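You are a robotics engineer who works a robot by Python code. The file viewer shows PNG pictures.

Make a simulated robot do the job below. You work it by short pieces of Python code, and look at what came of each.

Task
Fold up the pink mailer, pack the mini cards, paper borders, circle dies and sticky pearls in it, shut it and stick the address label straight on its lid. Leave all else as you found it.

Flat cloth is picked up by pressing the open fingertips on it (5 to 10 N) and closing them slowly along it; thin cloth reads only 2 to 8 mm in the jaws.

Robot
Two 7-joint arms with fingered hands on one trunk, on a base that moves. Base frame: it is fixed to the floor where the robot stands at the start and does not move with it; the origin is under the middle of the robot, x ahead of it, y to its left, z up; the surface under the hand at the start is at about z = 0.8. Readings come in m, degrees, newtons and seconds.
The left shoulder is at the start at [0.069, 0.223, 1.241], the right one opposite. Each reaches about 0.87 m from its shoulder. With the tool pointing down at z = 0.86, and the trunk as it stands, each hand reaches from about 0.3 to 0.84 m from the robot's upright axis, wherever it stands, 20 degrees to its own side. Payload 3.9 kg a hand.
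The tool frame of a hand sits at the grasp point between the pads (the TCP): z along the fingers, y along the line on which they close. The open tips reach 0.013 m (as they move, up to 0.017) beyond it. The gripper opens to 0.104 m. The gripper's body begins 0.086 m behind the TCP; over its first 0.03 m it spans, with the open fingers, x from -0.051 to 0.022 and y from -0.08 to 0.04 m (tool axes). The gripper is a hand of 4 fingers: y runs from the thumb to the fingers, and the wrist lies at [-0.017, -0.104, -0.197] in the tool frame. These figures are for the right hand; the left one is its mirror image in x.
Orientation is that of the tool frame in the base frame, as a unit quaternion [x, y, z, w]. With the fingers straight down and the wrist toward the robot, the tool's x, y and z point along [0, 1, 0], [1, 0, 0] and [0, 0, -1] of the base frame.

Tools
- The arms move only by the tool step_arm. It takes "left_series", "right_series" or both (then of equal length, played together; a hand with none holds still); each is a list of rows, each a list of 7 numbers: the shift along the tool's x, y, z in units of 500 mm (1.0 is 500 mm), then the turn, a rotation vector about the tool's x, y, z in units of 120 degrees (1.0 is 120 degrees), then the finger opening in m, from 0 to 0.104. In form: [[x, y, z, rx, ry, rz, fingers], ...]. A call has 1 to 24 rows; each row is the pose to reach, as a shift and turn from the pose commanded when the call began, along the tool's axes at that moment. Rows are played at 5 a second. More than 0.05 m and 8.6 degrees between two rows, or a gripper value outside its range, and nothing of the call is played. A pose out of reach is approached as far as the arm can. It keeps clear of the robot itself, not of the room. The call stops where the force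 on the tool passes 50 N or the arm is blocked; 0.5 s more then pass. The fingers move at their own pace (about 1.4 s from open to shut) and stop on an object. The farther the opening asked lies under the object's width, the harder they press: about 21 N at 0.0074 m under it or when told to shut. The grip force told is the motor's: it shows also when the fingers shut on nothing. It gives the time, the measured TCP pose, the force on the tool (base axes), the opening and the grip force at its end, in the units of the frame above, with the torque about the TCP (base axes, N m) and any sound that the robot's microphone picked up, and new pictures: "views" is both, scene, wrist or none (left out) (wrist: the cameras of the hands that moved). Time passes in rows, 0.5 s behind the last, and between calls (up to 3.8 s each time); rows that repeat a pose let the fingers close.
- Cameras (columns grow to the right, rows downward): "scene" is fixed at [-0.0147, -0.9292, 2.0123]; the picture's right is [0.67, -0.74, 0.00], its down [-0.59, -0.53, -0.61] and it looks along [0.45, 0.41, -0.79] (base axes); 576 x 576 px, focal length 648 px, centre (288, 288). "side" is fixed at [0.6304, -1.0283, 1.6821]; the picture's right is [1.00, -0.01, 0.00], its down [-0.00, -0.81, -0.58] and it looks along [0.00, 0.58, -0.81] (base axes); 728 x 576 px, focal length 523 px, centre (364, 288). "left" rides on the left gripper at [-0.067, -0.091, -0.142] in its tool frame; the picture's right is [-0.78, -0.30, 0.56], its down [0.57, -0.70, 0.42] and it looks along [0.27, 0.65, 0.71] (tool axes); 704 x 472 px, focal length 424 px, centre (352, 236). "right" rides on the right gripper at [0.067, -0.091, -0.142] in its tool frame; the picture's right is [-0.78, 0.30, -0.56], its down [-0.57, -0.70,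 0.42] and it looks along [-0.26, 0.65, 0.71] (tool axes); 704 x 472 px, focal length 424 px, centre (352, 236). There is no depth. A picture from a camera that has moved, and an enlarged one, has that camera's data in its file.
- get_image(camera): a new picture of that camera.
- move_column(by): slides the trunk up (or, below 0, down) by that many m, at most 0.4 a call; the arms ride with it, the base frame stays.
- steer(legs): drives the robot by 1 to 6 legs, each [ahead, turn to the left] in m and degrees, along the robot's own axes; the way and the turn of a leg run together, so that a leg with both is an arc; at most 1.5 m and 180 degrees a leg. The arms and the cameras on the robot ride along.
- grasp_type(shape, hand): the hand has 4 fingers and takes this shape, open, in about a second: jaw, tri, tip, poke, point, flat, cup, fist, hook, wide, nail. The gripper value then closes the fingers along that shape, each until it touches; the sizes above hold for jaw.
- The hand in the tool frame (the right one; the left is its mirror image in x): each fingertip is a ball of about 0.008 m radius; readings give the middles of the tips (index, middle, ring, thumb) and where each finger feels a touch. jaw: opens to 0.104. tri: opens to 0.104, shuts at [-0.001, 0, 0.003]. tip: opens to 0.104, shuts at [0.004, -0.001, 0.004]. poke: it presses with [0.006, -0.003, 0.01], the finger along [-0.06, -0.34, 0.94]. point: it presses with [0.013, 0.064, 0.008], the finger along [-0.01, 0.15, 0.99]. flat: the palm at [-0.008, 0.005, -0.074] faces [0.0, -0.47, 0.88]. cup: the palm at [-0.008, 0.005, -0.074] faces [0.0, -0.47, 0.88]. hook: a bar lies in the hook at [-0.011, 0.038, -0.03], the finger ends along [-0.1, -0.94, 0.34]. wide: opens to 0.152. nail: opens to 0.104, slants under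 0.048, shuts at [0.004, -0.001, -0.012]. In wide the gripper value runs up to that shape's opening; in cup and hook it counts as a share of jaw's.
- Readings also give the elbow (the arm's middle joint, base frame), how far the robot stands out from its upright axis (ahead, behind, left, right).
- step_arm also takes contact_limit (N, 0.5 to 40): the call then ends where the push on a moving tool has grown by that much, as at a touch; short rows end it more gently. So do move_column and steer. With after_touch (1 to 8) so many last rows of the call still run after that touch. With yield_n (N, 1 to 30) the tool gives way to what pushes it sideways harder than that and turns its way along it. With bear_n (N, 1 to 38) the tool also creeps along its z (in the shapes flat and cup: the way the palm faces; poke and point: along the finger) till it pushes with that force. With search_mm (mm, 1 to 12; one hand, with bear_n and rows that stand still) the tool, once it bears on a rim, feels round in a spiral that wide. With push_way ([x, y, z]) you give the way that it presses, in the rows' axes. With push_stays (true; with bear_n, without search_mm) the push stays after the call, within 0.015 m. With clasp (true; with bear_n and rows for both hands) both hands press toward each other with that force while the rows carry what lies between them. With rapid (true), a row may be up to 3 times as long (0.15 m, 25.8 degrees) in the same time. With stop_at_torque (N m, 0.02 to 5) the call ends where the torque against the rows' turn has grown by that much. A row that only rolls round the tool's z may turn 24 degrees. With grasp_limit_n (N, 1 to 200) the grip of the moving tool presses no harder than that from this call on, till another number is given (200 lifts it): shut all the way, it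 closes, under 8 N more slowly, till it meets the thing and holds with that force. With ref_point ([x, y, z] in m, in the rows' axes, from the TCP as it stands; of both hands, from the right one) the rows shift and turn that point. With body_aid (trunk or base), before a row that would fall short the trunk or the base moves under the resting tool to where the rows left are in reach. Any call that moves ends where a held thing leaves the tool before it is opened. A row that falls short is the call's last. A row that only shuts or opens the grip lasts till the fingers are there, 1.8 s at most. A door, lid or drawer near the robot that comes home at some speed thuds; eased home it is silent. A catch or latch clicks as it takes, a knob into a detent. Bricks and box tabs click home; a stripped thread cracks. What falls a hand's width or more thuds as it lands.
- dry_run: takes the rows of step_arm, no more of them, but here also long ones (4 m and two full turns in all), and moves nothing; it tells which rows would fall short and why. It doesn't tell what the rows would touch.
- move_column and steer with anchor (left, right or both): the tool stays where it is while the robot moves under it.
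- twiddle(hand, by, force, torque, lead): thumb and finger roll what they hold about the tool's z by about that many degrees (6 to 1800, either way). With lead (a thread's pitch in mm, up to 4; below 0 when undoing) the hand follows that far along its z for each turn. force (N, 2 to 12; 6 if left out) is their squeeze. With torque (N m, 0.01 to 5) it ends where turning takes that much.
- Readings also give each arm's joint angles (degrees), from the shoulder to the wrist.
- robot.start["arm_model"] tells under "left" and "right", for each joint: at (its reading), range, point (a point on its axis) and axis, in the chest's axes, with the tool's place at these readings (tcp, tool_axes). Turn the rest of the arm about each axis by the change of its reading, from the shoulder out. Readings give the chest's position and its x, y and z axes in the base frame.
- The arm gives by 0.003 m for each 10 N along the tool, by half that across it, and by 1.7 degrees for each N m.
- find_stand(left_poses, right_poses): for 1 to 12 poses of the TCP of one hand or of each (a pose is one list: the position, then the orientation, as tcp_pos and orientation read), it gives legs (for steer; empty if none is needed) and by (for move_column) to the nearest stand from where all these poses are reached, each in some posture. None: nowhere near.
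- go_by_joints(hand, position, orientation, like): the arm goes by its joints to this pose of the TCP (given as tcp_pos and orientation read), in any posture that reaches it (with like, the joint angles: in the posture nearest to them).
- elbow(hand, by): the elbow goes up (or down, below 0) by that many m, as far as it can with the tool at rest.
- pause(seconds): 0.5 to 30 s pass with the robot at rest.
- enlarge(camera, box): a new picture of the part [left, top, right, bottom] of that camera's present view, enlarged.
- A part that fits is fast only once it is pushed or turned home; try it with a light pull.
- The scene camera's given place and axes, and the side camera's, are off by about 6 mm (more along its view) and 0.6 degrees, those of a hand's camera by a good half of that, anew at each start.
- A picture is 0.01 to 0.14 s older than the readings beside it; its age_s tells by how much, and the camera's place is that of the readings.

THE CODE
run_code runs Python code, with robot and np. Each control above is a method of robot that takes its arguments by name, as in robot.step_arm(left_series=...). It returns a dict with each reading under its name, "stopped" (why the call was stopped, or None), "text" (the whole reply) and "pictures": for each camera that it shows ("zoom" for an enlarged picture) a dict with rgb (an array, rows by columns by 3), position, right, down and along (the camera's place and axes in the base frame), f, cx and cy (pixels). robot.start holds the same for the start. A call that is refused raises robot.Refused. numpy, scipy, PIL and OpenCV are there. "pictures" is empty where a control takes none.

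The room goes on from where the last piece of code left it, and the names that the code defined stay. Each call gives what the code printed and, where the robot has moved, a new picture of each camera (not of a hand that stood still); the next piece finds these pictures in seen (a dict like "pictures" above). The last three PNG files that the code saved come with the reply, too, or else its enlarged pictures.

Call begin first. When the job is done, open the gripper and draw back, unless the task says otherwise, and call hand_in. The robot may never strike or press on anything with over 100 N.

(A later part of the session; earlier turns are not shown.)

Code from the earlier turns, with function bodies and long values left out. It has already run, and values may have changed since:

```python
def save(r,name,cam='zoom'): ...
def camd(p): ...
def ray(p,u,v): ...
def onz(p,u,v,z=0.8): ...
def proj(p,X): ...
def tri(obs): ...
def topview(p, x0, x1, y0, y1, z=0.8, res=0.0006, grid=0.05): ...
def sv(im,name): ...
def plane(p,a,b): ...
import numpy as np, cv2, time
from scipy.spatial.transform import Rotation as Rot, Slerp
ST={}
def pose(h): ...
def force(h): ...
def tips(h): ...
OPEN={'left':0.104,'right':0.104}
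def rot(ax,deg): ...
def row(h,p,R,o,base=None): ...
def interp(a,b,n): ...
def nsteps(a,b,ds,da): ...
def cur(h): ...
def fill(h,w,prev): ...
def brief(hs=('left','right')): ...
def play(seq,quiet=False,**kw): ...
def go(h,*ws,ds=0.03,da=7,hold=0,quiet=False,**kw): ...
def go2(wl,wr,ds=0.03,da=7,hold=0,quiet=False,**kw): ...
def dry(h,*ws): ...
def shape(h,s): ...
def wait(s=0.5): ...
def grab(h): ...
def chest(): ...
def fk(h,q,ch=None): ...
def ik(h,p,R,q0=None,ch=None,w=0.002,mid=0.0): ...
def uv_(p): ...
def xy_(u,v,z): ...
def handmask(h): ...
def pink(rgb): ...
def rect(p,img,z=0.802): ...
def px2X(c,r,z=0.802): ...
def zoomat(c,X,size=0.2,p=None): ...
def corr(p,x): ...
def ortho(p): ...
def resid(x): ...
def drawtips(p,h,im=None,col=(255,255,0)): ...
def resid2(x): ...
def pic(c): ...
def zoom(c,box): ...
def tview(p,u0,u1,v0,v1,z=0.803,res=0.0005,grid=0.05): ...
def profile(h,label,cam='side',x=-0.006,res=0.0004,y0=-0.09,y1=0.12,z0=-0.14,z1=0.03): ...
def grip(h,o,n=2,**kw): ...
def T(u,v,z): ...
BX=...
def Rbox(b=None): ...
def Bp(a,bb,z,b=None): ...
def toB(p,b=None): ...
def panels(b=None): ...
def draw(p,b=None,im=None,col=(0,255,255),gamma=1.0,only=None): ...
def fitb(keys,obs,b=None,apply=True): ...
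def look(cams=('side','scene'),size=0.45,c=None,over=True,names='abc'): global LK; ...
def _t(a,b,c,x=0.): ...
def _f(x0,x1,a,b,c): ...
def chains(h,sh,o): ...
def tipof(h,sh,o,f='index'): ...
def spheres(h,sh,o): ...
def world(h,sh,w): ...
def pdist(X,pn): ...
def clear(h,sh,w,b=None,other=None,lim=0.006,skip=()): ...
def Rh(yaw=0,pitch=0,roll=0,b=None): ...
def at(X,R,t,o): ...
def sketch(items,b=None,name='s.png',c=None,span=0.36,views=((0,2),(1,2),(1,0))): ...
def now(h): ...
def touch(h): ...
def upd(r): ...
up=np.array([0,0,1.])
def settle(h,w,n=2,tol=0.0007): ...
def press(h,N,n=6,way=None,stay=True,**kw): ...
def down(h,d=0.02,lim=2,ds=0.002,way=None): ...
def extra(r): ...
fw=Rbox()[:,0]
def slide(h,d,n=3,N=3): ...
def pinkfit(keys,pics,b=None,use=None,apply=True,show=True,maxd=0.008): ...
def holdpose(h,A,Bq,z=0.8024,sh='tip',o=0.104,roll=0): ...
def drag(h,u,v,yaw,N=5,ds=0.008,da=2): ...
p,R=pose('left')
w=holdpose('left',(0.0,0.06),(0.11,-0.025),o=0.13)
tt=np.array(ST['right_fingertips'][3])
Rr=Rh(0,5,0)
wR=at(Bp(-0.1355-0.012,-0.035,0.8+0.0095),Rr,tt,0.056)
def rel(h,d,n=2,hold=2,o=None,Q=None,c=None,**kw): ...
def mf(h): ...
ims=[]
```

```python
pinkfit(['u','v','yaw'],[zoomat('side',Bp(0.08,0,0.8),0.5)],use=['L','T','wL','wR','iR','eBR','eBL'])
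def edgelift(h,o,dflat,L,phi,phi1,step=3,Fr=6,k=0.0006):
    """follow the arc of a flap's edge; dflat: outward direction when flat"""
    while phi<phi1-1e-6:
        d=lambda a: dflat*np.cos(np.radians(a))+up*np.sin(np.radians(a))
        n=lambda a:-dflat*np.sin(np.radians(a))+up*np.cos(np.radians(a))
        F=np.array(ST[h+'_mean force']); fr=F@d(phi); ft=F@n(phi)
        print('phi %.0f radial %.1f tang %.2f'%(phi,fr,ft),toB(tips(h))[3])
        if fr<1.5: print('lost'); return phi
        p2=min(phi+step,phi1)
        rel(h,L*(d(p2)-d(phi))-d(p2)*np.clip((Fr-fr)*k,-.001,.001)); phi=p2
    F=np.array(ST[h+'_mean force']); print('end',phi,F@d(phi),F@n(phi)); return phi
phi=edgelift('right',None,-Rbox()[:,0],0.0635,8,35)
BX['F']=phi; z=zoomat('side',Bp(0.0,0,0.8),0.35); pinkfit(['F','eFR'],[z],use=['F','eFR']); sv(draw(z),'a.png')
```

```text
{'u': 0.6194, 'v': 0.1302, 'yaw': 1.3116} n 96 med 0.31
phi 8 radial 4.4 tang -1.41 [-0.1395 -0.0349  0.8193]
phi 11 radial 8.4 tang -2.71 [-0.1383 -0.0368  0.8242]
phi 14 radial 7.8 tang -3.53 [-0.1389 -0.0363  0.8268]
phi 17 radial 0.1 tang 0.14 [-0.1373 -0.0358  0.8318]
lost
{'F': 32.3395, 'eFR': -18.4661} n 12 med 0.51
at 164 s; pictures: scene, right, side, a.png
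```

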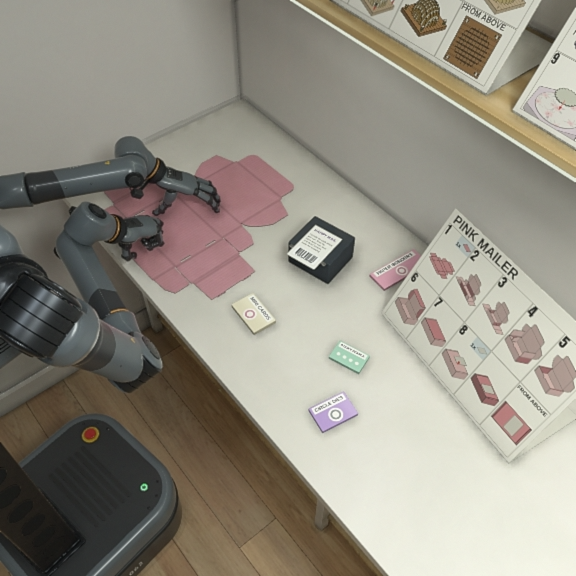

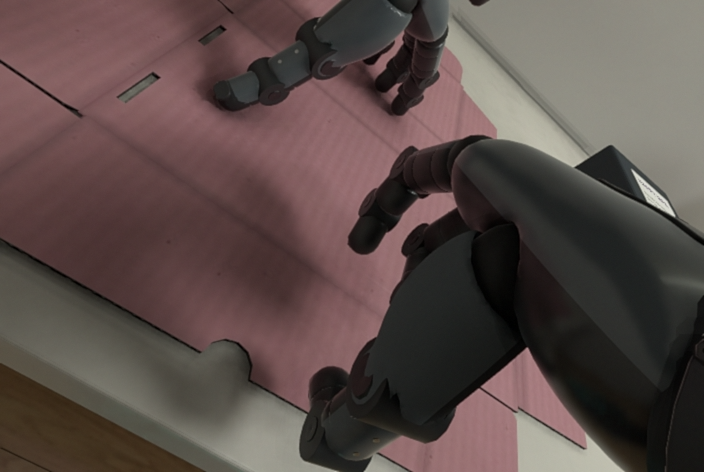

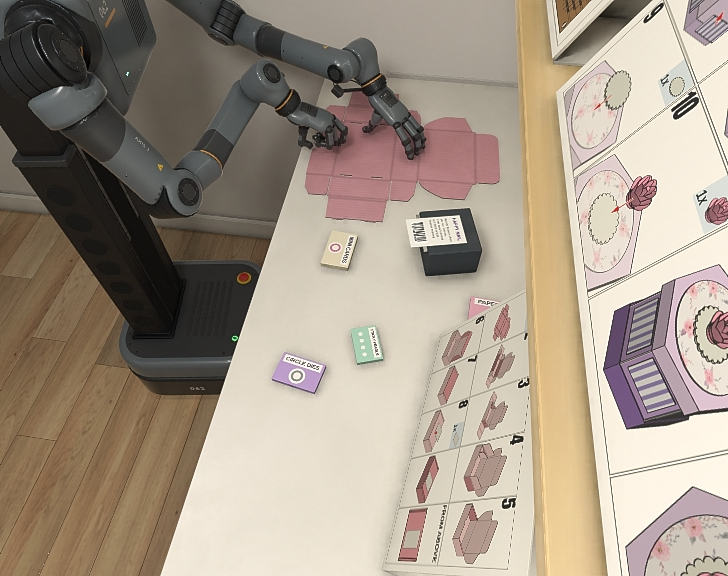

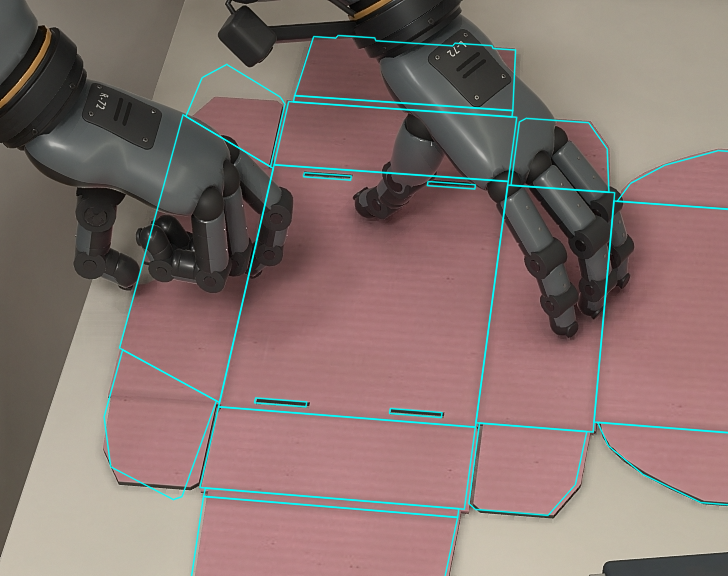

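```python
BX.update(F=0,eFR=0); HOLD='x'
print(ST['left_fingertips'])
p,R=pose('right'); go('right',(p+up*0.06,R),quiet=True)
for i in range(2):
    p,R=pose('left'); go('left',(np.r_[p[:2],0.88],R),quiet=True)
shape('left','nail'); grip('left',0.045,4); grip('right',0.045,4); print(ST['left_fingertips'],ST['right_fingertips'])
Rp=Rh(0,-6,0)
wl=at(Bp(0.143,0.139,0.8095),Rp,ST['left_fingertips'][0],0.045); wr=at(Bp(0.143,-0.139,0.8095),Rp,ST['right_fingertips'][0],0.045)
print(clear('left','nail',wl,other=('right','nail',wr)),clear('right','nail',wr))
for h,w in(('left',wl),('right',wr)):
    q,e1,e2,pp=ik(h,w[0],w[1],mid=0.1); print(q,e1,e2,uv_(pp[3])); dry(h,w)
go2([(wl[0]+up*0.07,Rp),(wl[0]+up*0.012,Rp)],[(wr[0]+up*0.07,Rp),(wr[0]+up*0.012,Rp)],hold=1)
go2([(wl[0]+up*0.012,Rp)],[(wr[0]+up*0.012,Rp)],hold=1)
print(toB(tips('left'))[0],toB(tips('right'))[0],uv_(ST['left_elbow']))
z=zoomat('side',Bp(0.08,0,0.8),0.5); pinkfit(['u','v','yaw'],[z]); sv(draw(z),'a.png')
```

```text
[[-0.0137, 0.071, -0.0065], [0.0111, 0.0732, -0.0039], [0.0359, 0.0724, -0.0079], [0.0016, -0.0837, -0.0117]]
[[-0.0103, 0.0293, -0.0104], [0.0111, -0.002, -0.0457], [0.0296, -0.007, -0.0543], [-0.0001, -0.0315, -0.0119]] [[0.0097, 0.0285, -0.0122], [-0.0117, -0.0041, -0.0458], [-0.0302, -0.0073, -0.0528], [0.0002, -0.0306, -0.0132]]
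{'table': ('indexT', 3.1)} {'eBR': ('thumbT', 5.1), 'wR': ('index2', 4.7), 'table': ('indexT', 1.2)}
[ 35.7744  27.4184 -30.5976  64.2005  32.2409 -55.8939  16.9255] 4.983345459866426e-06 0.0005641759949839616 [0.2966 0.2928 1.0466]
dry left every row is in reach
left fingertips at the last pose, as now bent (base frame): [[0.79, 0.162, 0.811], [0.765, 0.187, 0.849], [0.764, 0.206, 0.857], [0.732, 0.179, 0.818]]
[ 38.6593  13.2504 -46.4257  67.1259  10.8461 -67.4737  58.6573] 8.428474855775721e-06 0.0011144151775761895 [ 0.3926 -0.2648  1.0309]
dry right every row is in reach
right fingertips at the last pose, as now bent (base frame): [[0.755, -0.116, 0.809], [0.724, -0.133, 0.845], [0.719, -0.152, 0.853], [0.695, -0.119, 0.816]]
left p [0.7629 0.1752 0.8138] F [0.3, 0.5, 0.1] T [-0.01, -0.02, -0.03] op 0.0444 gf 0.0 elb [0.3331, 0.2504, 1.0453]
right p [ 0.7247 -0.1189  0.8108] F [0.1, 0.2, 0.7] T [0.03, 0.01, 0.02] op 0.0443 gf 0.1 elb [0.3577, -0.3252, 1.0348]
left p [0.7614 0.1736 0.8134] F [-0.5, -0.1, 0.8] T [0.03, 0.01, 0.02] op 0.0444 gf 0.1 elb [0.3342, 0.2466, 1.0408]
right p [ 0.7262 -0.124   0.8124] F [0.1, -0.3, 0.4] T [0.04, -0.03, 0.0] op 0.0443 gf 0.0 elb [0.3528, -0.3303, 1.0372]
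[0.1425 0.1394 0.8206] [ 0.1434 -0.1404  0.8215] [0.2948 0.2925 1.0408]
{'u': 0.6197, 'v': 0.1293, 'yaw': 1.6935} n 119 med 0.28
at 175 s; pictures: scene, right, left, side, a.png
```

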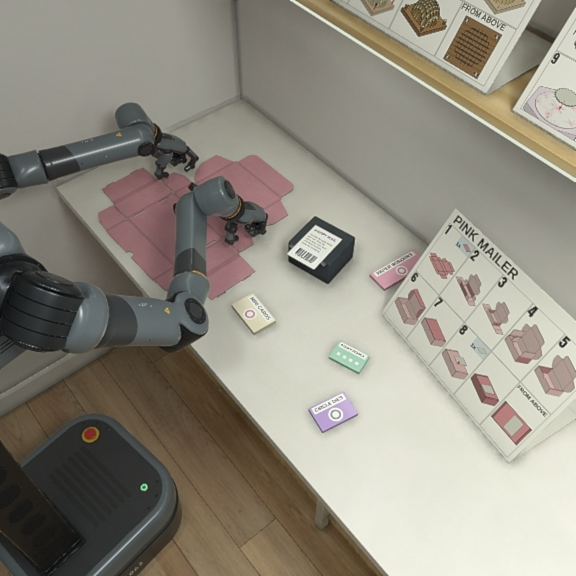

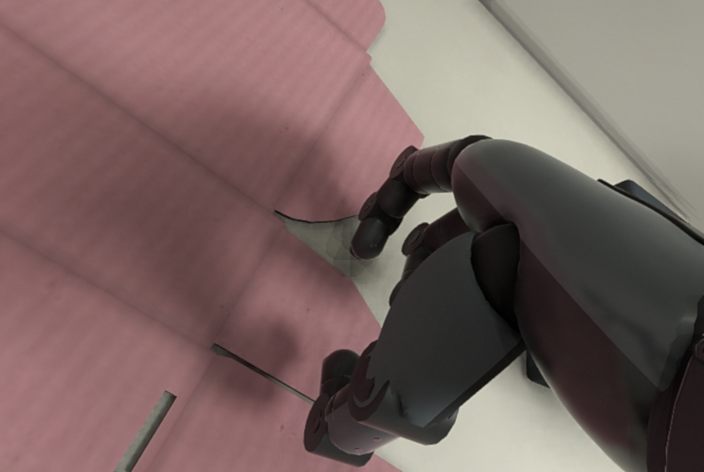

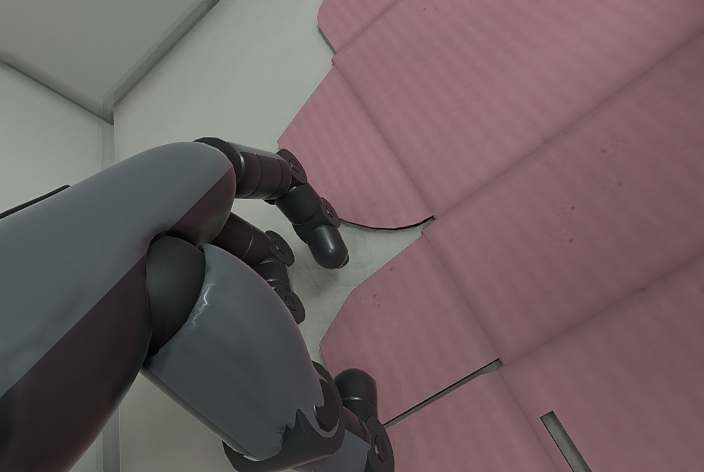

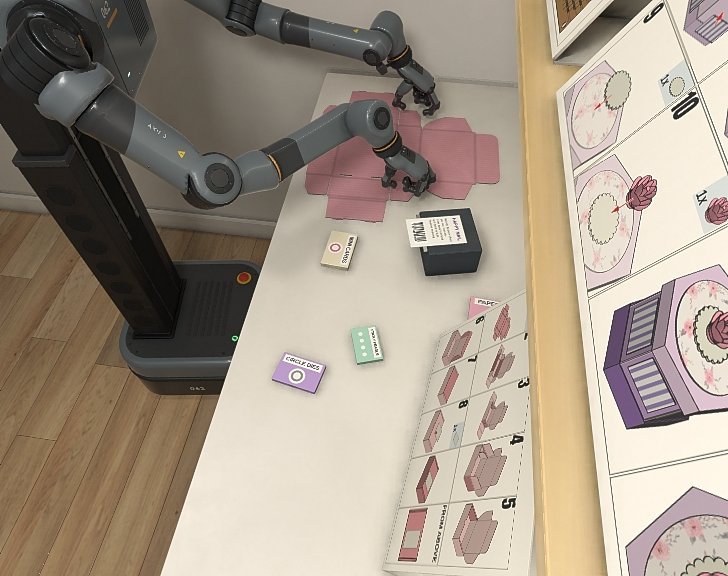

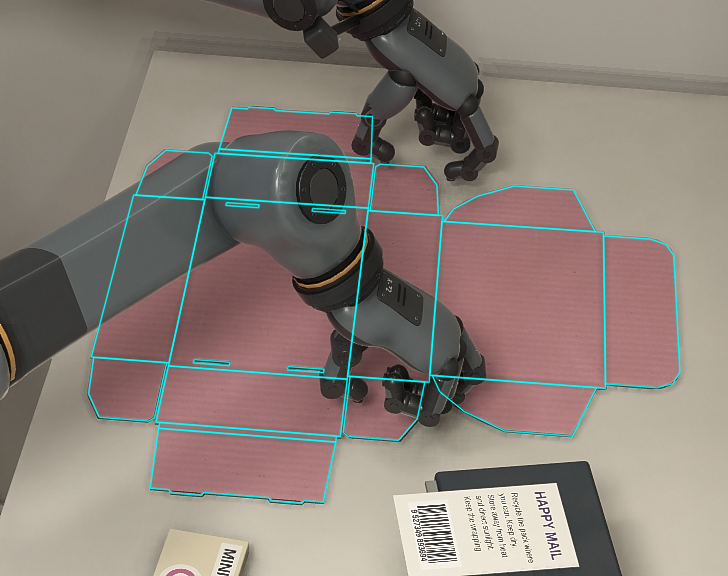

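```python
down('left',0.018,1.5); down('right',0.018,1.5); print(toB(tips('left'))[[0,3]],toB(tips('right'))[[0,3]])
def slide2(dl,dr,n=10,N=2):
    a={}
    for h,d in(('left',dl),('right',dr)):
        p,R=pose(h); rows=[[0,0,0,0,0,0,OPEN[h]]]*2+[list(R.T@(np.asarray(d)*(i+1)/n)/0.5)+[0,0,0,OPEN[h]] for i in range(n)]; a[h+'_series']=rows+[rows[-1]]*2
    r=upd(robot.step_arm(**a,bear_n=N,push_way=list(R.T@-up))); extra(r); return r
ul,ur=uv_(tips('left')[0])[0],uv_(tips('right')[0])[0]; print(ul,ur)
tu=0.5635+0.131+0.006
slide2(T(tu-ul,0,0),T(tu-ur,0,0),n=14)
BX.update(u=0.5635,yaw=0)
z=zoomat('side',Bp(0.08,0,0.8),0.5); pinkfit(['u','v','yaw'],[z],maxd=0.012); sv(draw(z),'a.png')
```

```text
| left_touch: [[-0.0125, 0.0265, -0.0044], -, -, -] | stopped in row 10 (left hand): the force on the tool changed by as much as was asked; the commanded pose now lies on the row's line, as far along as the tool got
left p [0.761  0.1742 0.7992] F [-0.1, -0.6, 0.9] T [-0.01, -0.04, 0.03] op 0.0445 gf 0.0 elb [0.3336, 0.2427, 1.0441]
   | left_touch: [[-0.012, 0.026, -0.0041], -, -, -] | right_touch: [[0.0122, 0.0278, -0.004], -, -, -] | stopped in row 10 (right hand): the force on the tool changed by as much as was asked; the commanded pose now lies on the row's line, as far along as the tool got
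right p [ 0.7269 -0.1238  0.7992] F [0.3, 0.0, 1.5] T [0.0, -0.08, 0.0] op 0.0442 gf 0.1 elb [0.3528, -0.321, 1.0339]
[[0.1426 0.1405 0.8073]
 [0.0824 0.1503 0.8143]] [[ 0.1428 -0.1402  0.8083]
 [ 0.084  -0.1492  0.8156]]
0.7581113612215229 0.7665864340484456
   | left_mean force: [0.45, -0.16, 2.23] | left_touch: [[-0.0115, 0.0258, -0.0042], -, -, -] | right_mean force: [0.69, 0.07, 2.54] | right_touch: [[0.0124, 0.0257, -0.0035], -, -, -]
{'u': 0.5626, 'v': 0.1326, 'yaw': 0.068} n 117 med 0.26
at 185 s; pictures: scene, right, left, side, a.png
```

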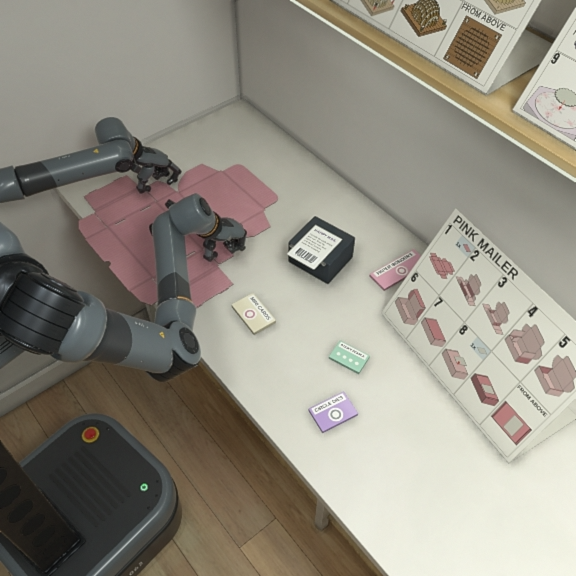

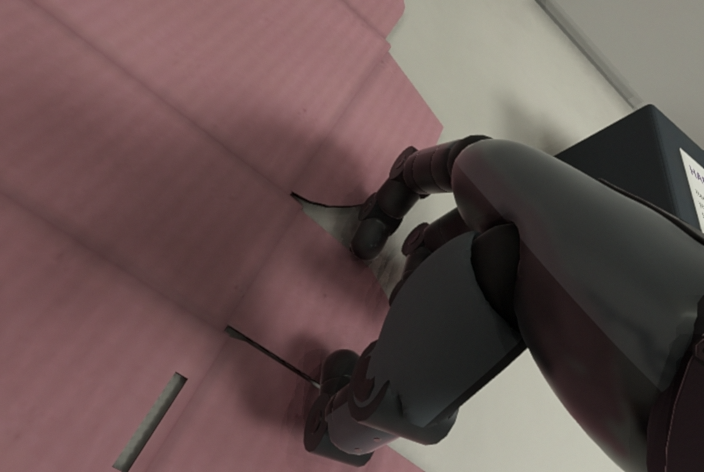

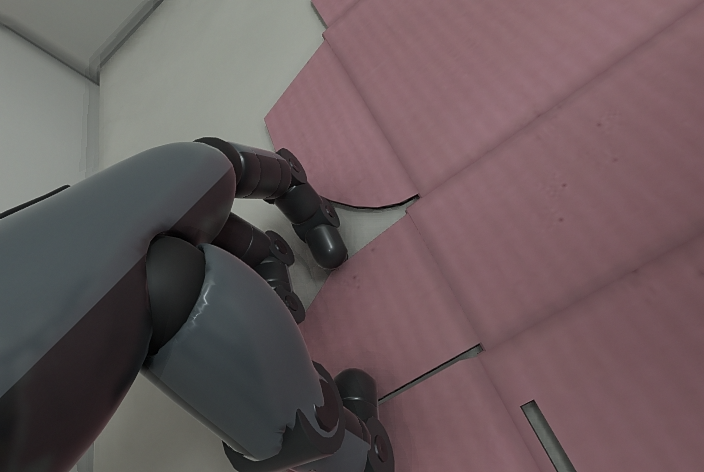

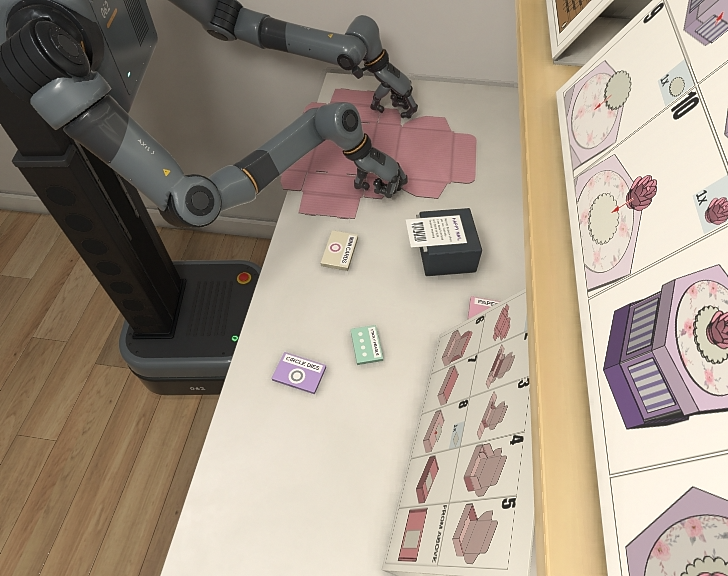

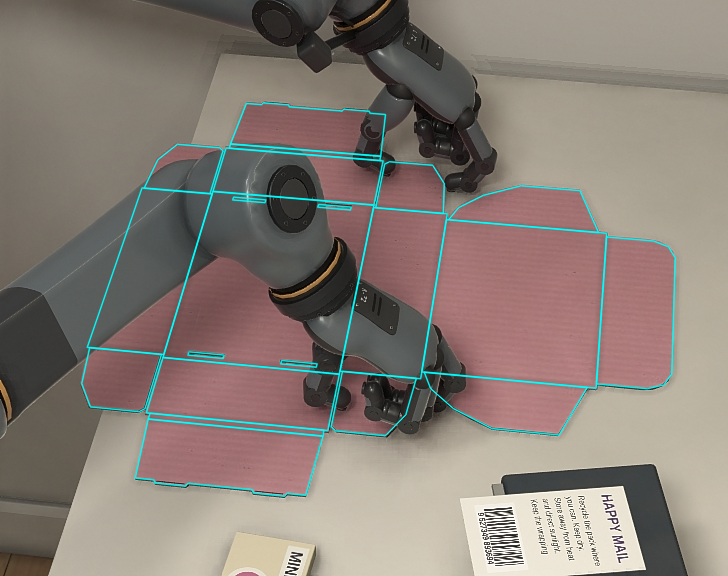

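```python
go2([(pose('left')[0]+up*0.07+T(0.004,0,0),)],[(pose('right')[0]+up*0.07+T(0.004,0,0),)],quiet=True)
def onpanel(k,x,y,off,b=None,**ch):
    bb=dict(b or BX); bb.update(ch); pn=panels(bb)[k]; return pn['o']+x*pn['d']+y*pn['w']+off*pn['n'],bb
def ikpath(h,ws,q0=None,ch=None):
    out=[]; q=q0
    for w in ws:
        q,e1,e2,pp=ik(h,w[0],w[1],q,ch=ch,mid=0.15); out.append((np.round(q),round(e1,4),round(e2,1),np.round(uv_(pp[3]),2)))
    return out
wL=(Bp(0.02,-0.005,0.8024+0.013),Rh(-65,0,0),0.07)
Rr=Rh(25,38,0); tt=tipof('right','nail',0.02,'thumb'); WS=[]
for ph in (-12,0,20,45,70,90,110,130):
    X,bb=onpanel('F',0.052,-0.025,-0.0095,F=ph); bb['F']=max(ph,0); w=at(X,Rr,tt,0.02); WS.append(w)
    print(ph,clear('right','nail',w,bb,other=('left','jaw',wL)),clear('left','jaw',wL,bb,skip=('floor',)))
for o in ikpath('right',WS)+ikpath('left',[wL]): print(o)
sketch([('left','jaw',wL),('right','nail',WS[-1])],b=bb,span=0.45)
dry('right',(WS[0][0]+up*0.1-fw*0.05,Rr),(WS[0][0]-fw*0.05,Rr),*WS);
```

```text
-12 {'F': ('indexT', -8.7), 'table': ('indexT', -6.3)} {'B': ('ringT', 5.4), 'table': ('middleT', 3.6)}
0 {'F': ('thumbT', 0.3), 'table': ('indexT', 4.3)} {'B': ('ringT', 5.4), 'table': ('middleT', 3.6)}
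20 {'F': ('thumbT', 0.3)} {'B': ('ringT', 5.4), 'table': ('middleT', 3.6)}
45 {'F': ('thumbT', 0.3)} {'B': ('ringT', 5.4), 'table': ('middleT', 3.6)}
70 {'F': ('thumbT', 0.3)} {'B': ('ringT', 5.4), 'table': ('middleT', 3.6)}
90 {'F': ('thumbT', 0.3)} {'B': ('ringT', 5.4), 'table': ('middleT', 3.6)}
110 {'F': ('thumbT', 0.3), 'HAND': ('index1', 'palm', 13.0)} {'B': ('ringT', 5.4), 'table': ('middleT', 3.6)}
130 {'F': ('thumbT', 0.3), 'HAND': ('index1', 'palm', -0.3)} {'B': ('ringT', 5.4), 'table': ('middleT', 3.6)}
(array([ 21.,  18., -90.,  84., -61., -67., 109.]), np.float64(0.0), np.float64(0.0), array([ 0.3 , -0.31,  0.97]))
(array([ 19.,  18., -87.,  86., -62., -66., 106.]), np.float64(0.0), np.float64(0.0), array([ 0.29, -0.32,  0.97]))
(array([ 17.,  18., -85.,  90., -63., -65., 102.]), np.float64(0.0), np.float64(0.0), array([ 0.28, -0.32,  0.97]))
(array([ 16.,  19., -82.,  93., -61., -64.,  97.]), np.float64(0.0), np.float64(0.0), array([ 0.28, -0.32,  0.97]))
(array([ 16.,  19., -79.,  95., -60., -62.,  94.]), np.float64(0.0), np.float64(0.0), array([ 0.28, -0.32,  0.97]))
(array([ 16.,  19., -76.,  95., -58., -61.,  93.]), np.float64(0.0), np.float64(0.0), array([ 0.28, -0.32,  0.97]))
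(array([ 17.,  19., -74.,  94., -57., -58.,  93.]), np.float64(0.0), np.float64(0.0), array([ 0.29, -0.32,  0.97]))
(array([ 18.,  18., -73.,  91., -57., -56.,  94.]), np.float64(0.0), np.float64(0.0), array([ 0.29, -0.32,  0.97]))
(array([ 20.,  34., -31., 100.,  63., -68., -40.]), np.float64(0.0), np.float64(0.0), array([0.21, 0.32, 1.02]))
dry right every row is in reach
right fingertips at the last pose, as now bent (base frame): [[0.562, 0.052, 0.875], [0.523, 0.018, 0.881], [0.521, -0.002, 0.887], [0.519, 0.028, 0.839]]
at 186 s; pictures: scene, right, left, side, s.png
```

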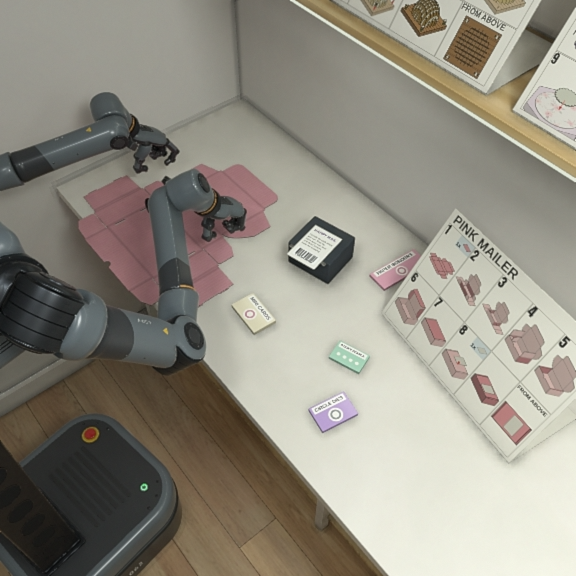

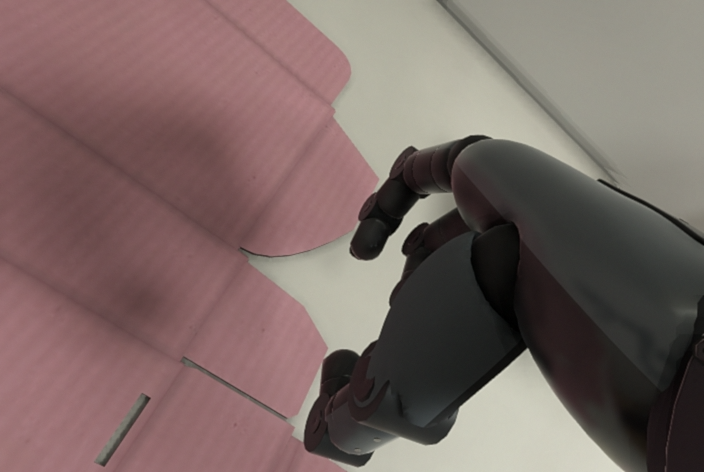

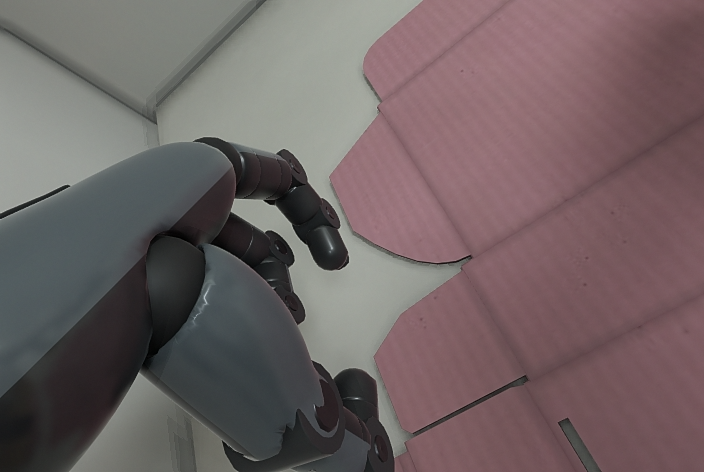

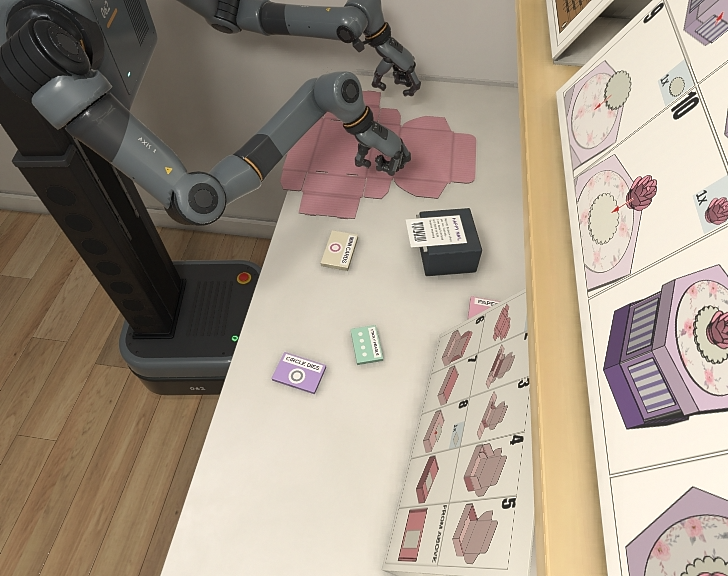

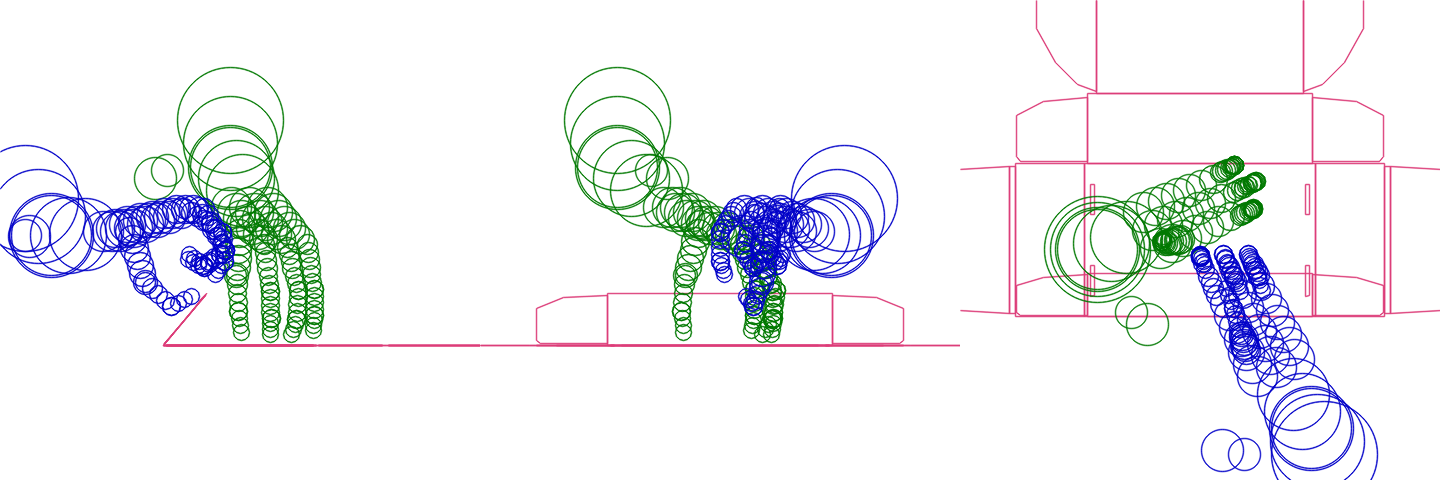

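```python
Rr=Rh(25,38,0); tt=tipof('right','nail',0.035,'thumb')
X,_=onpanel('F',0.052,-0.025,-0.0135,F=0); w0=at(X,Rr,tt,0.035)
print(clear('right','nail',w0))
go('right',(Bp(-0.05,-0.17,0.93),Rh(10,10,0),0.035),(w0[0]-fw*0.05+up*0.1,Rr),quiet=True)
shape('left','jaw')
wL=(Bp(0.018,0.0,0.8024+0.013),Rh(-65,-1,0),0.07)
go('left',(wL[0]+up*0.06,wL[1],0.07),(wL[0]+up*0.008,wL[1],0.07),quiet=True); print(uv_(ST['left_elbow']))
down('left'); press('left',16,n=8,stay=False); print(toB(tips('left'))); HOLD='left'
fw=Rbox()[:,0]
go('right',(w0[0]-fw*0.06,Rr),hold=1); settle('right',(w0[0]-fw*0.06,Rr)); print(toB(tips('right')),ST['right_fingertips'])
```

```text
{'F': ('thumbT', 4.3)}
[0.2177 0.3396 1.0318]
   | left_touch: [-, [0.0094, 0.0427, 0.0131], -, -] | stopped in row 7 (left hand): the force on the tool changed by as much as was asked; the commanded pose now lies on the row's line, as far along as the tool got
left p [0.5956 0.0473 0.8173] F [0.8, -0.1, 1.2] T [-0.02, -0.04, -0.03] op 0.0702 gf 0.0 elb [0.2643, 0.2997, 1.0288]
   | left_mean force: [-2.42, 0.69, 13.74] | left_touch: [-, [0.0079, 0.0417, 0.0129], -, [-0.0038, -0.0499, 0.0122]] | right_mean force: [-0.06, 0.06, -0.08]
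left p [0.5949 0.0454 0.8154] F [-3.1, 0.4, 16.0] T [-0.5, -0.27, -0.08] op 0.07 gf 0.0 elb [0.2606, 0.2974, 1.0271]
[[ 0.0274 -0.045   0.8119]
 [ 0.0468 -0.0354  0.8124]
 [ 0.0673 -0.0254  0.8165]
 [ 0.0009  0.0388  0.8125]]
right p [0.4209 0.0607 0.7933] F [0.4, 0.5, -1.0] T [-0.02, -0.01, -0.01] op 0.0351 gf 0.1 elb [0.2176, -0.3481, 0.9633]
[[-0.1517  0.0005  0.8185]
 [-0.1826 -0.0367  0.8273]
 [-0.1813 -0.0559  0.8316]
 [-0.1859 -0.0238  0.7877]] [[0.0087, 0.0249, -0.0119], [-0.0117, -0.0041, -0.0458], [-0.0296, -0.0071, -0.0535], [0.0014, -0.0266, -0.0131]]
at 200 s; pictures: scene, right, left, side
```

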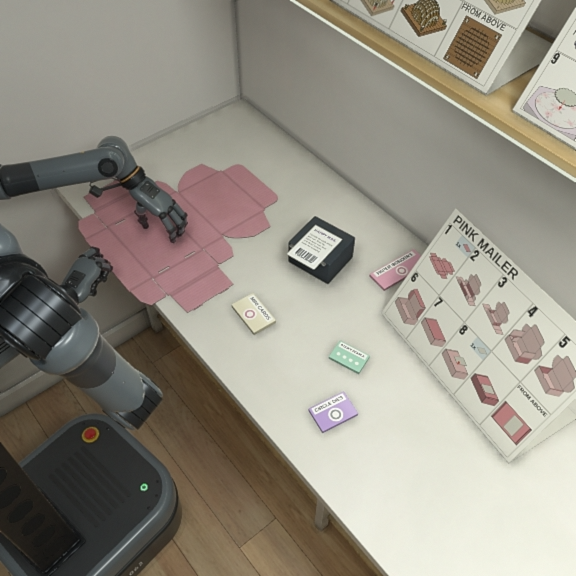

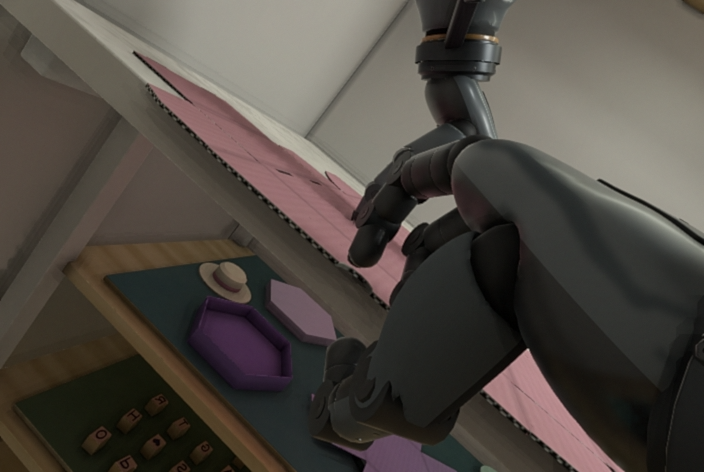

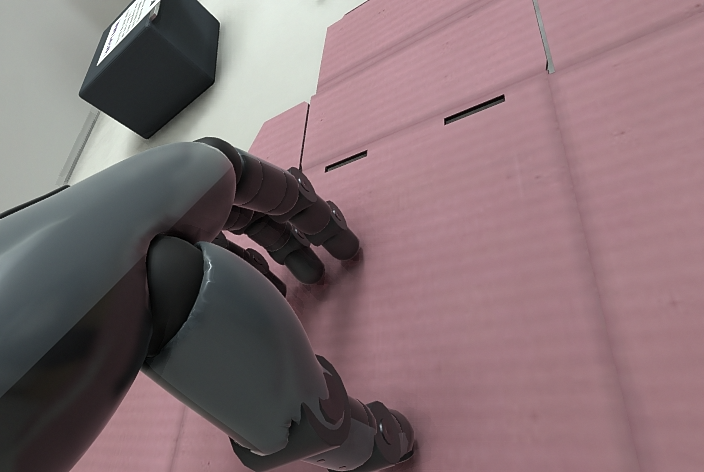

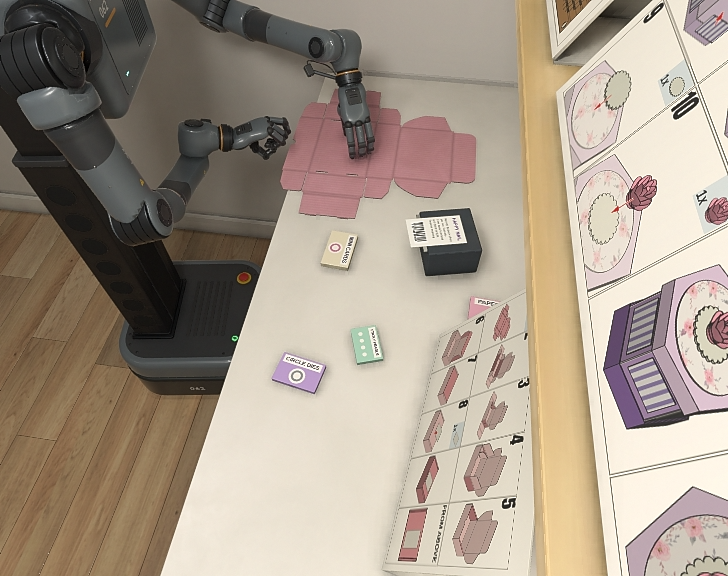

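```python
def arc(h,k,x,y,off,angs,R,tf,o=None,key=None,b=None,step=5,log=True,hold=2):
    key=key or k
    for a0,a1 in zip(angs[:-1],angs[1:]):
        n=max(1,int(np.ceil(abs(a1-a0)/step))); ws=[]
        for a in np.linspace(a0,a1,n+1)[1:]:
            X,bb=onpanel(k,x,y,off,b,**{key:a}); RR=R(a) if callable(R) else R; oo=OPEN[h] if o is None else (o(a) if callable(o) else o)
            ws.append(at(X,RR,tipof(h,ST[h+'_shape'],oo,tf),oo))
        r=go(h,*ws,hold=hold,quiet=True)
        if log:
            pn=panels(bb)[k]; F=np.array(ST[h+'_mean force']); t=tips(h)[['index','middle','ring','thumb'].index(tf)]; q=t-pn['o']
            oh='left' if h=='right' else 'right'
            print('%s %.0f: Fn %.2f Fr %.2f M %.3f  tip r %.4f off %.4f'%(key,a1,F@pn['n'],F@pn['d'],-(F@pn['n'])*(q@pn['d'])+(F@pn['d'])*(q@pn['n']),q@pn['d'],q@pn['n']),'other',mf(oh),[i for i,t in enumerate(ST.get(h+'_touch') or []) if t])
        if r['stopped']: return r
    return r
go('right',w0,ds=0.01,hold=1); print(toB(tips('right'))[3])
arc('right','F',0.052,-0.025,-0.0095,[-4,5,10,20,30,45,60],Rr,'thumb',o=0.035)
BX['F']=60; look(('side','right'),size=0.4)
```

```text
right p [0.4765 0.0524 0.7934] F [0.2, 0.1, 0.6] T [-0.03, 0.02, 0.0] op 0.0351 gf 0.1 elb [0.2379, -0.3474, 0.9725]
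[-0.1258 -0.0222  0.7873]
F 5: Fn -1.29 Fr -0.09 M 0.068  tip r 0.0520 off -0.0090 other [-3.42  2.61 15.1 ] [3]
F 10: Fn -2.40 Fr -1.08 M 0.137  tip r 0.0521 off -0.0114 other [-3.76  2.85 15.33] [3]
F 20: Fn -3.38 Fr -1.52 M 0.198  tip r 0.0536 off -0.0107 other [-3.48  2.58 17.25] [3]
F 30: Fn -5.10 Fr -1.89 M 0.288  tip r 0.0519 off -0.0122 other [-1.83  0.79 18.14] [3]
F 45: Fn -5.26 Fr -2.53 M 0.305  tip r 0.0544 off -0.0073 other [ 0.66 -0.81 18.21] [3]
F 60: Fn -5.65 Fr -2.93 M 0.330  tip r 0.0522 off -0.0120 other [ 0.79 -0.11 16.7 ] [3]
at 209 s; pictures: scene, right, left, side, a.png, b.png
```

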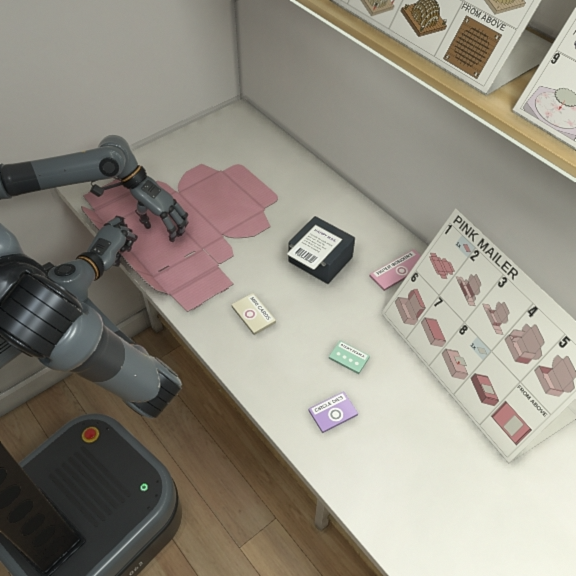

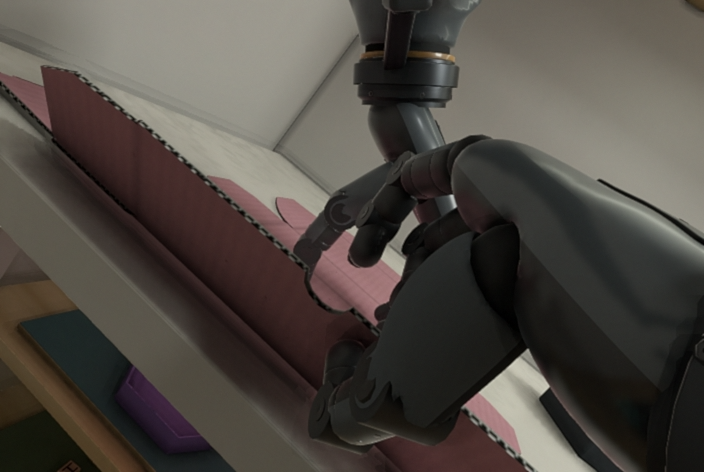

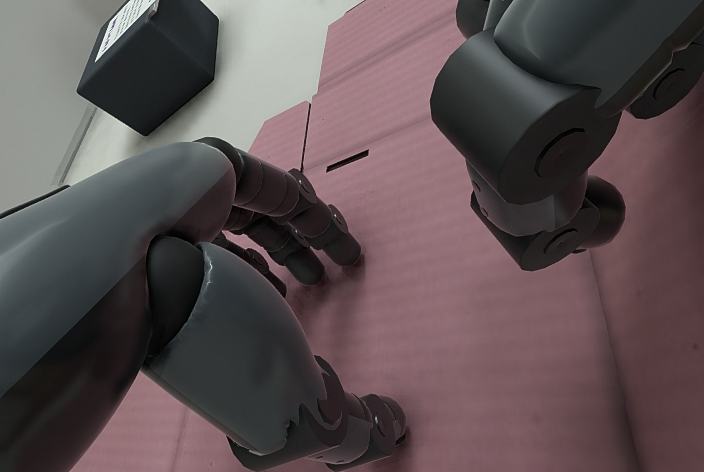

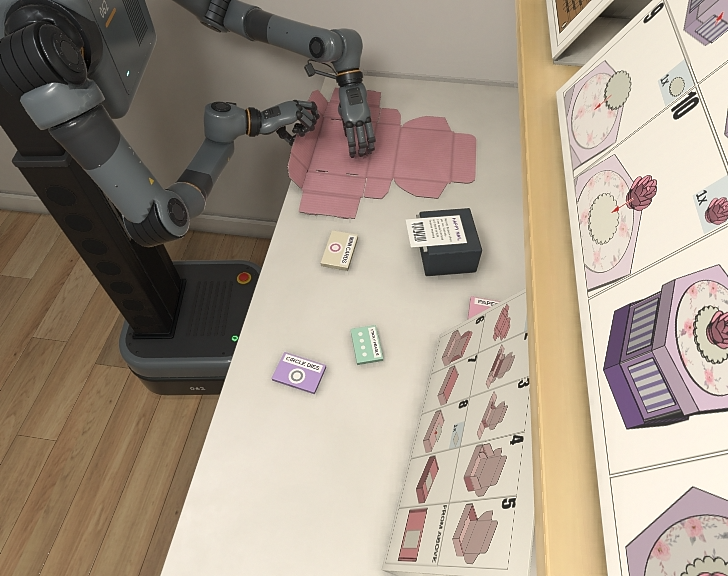

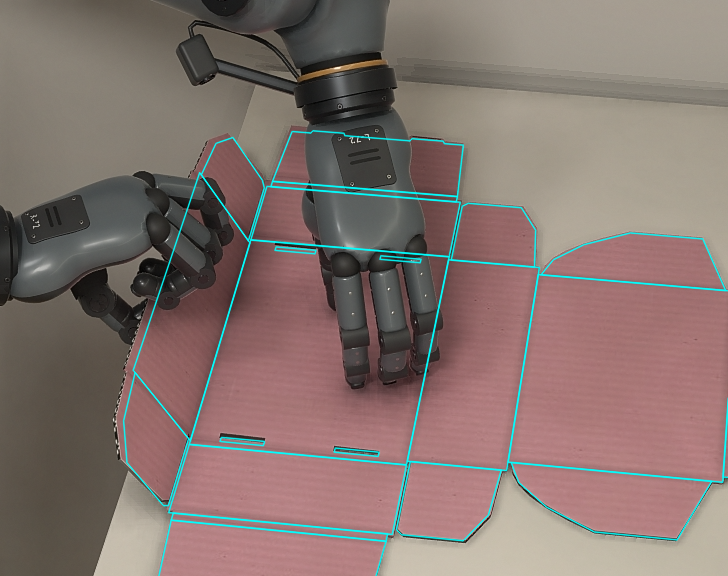

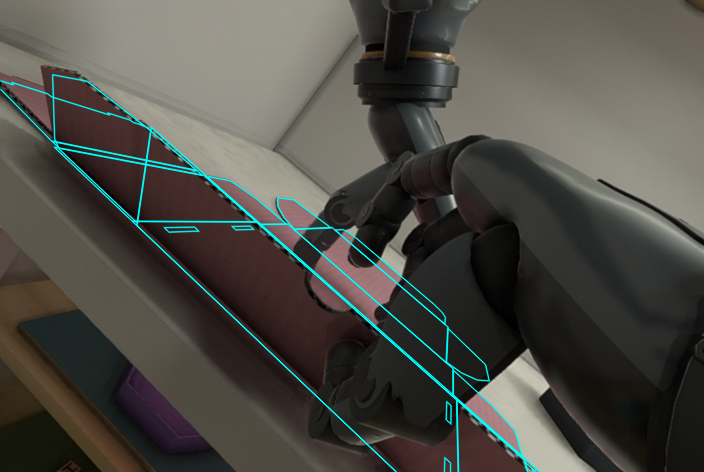

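```python
Rf=lambda a: Rh(25-10*np.clip((a-60)/50,0,1),38+14*np.clip((a-60)/50,0,1),0)
for ph in (90,110,120,130):
    X,bb=onpanel('F',0.052,-0.025,-0.0095,F=ph); w=at(X,Rf(ph),tipof('right','nail',0.02,'thumb'),0.02)
    print(ph,clear('right','nail',w,bb,other=now('left')),clear('left','jaw',cur('left'),bb,skip=('floor',),lim=0.02))
arc('right','F',0.052,-0.025,-0.0095,[60,75,90,105,118],Rf,'thumb',o=0.02)
z1=zoomat('side',Bp(0,0,0.82),0.4); BX['F']=118; sv(draw(z1),'a.png')
arc('right','F',0.052,-0.025,-0.0095,[118,110,102,94,86,78],Rf,'thumb',o=0.02)
BX['F']=90; z2=zoomat('side',Bp(0,0,0.82),0.4); sv(draw(z2),'b.png')
```

```text
90 {'F': ('thumbT', 0.3)} {'B': ('ringT', 7.8), 'table': ('indexT', 6.0)}
110 {'F': ('thumbT', 0.3)} {'B': ('ringT', 7.8), 'table': ('indexT', 6.0)}
120 {'F': ('thumbT', 0.3), 'HAND': ('index2', 'palm', 19.7)} {'B': ('ringT', 7.8), 'table': ('indexT', 6.0)}
130 {'F': ('thumbT', 0.3), 'HAND': ('index2', 'palm', 13.6)} {'F': ('thumb2', 19.6), 'B': ('ringT', 7.8), 'table': ('indexT', 6.0)}
   | left_mean force: [1.32, 1.25, 14.63] | right_mean force: [-3.97, 0.31, -1.64] | right_touch: [-, -, -, [-0.0041, -0.0122, -0.0061]] | stopped in row 5 (left hand): the held thing left the tool; the commanded pose is now the measured one
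F 75: Fn -4.26 Fr -0.56 M 0.241  tip r 0.0555 off -0.0089 other [ 1.13  1.43 14.63] [3]
F 110: Fn -0.42 Fr -1.84 M 0.038  tip r 0.0484 off -0.0098 other [0.9  0.4  3.73] [3]
F 102: Fn -0.75 Fr -1.25 M 0.051  tip r 0.0533 off -0.0085 other [0.41 0.4  3.69] [3]
F 94: Fn 0.12 Fr 0.27 M -0.008  tip r 0.0530 off -0.0072 other [0.6  0.52 3.46] []
F 86: Fn -0.22 Fr 0.09 M 0.010  tip r 0.0509 off -0.0086 other [ 1.18 -0.1   3.54] []
F 78: Fn 0.07 Fr 0.28 M -0.006  tip r 0.0523 off -0.0096 other [ 0.98 -0.04  3.7 ] []
at 217 s; pictures: scene, right, left, side, a.png, b.png
```

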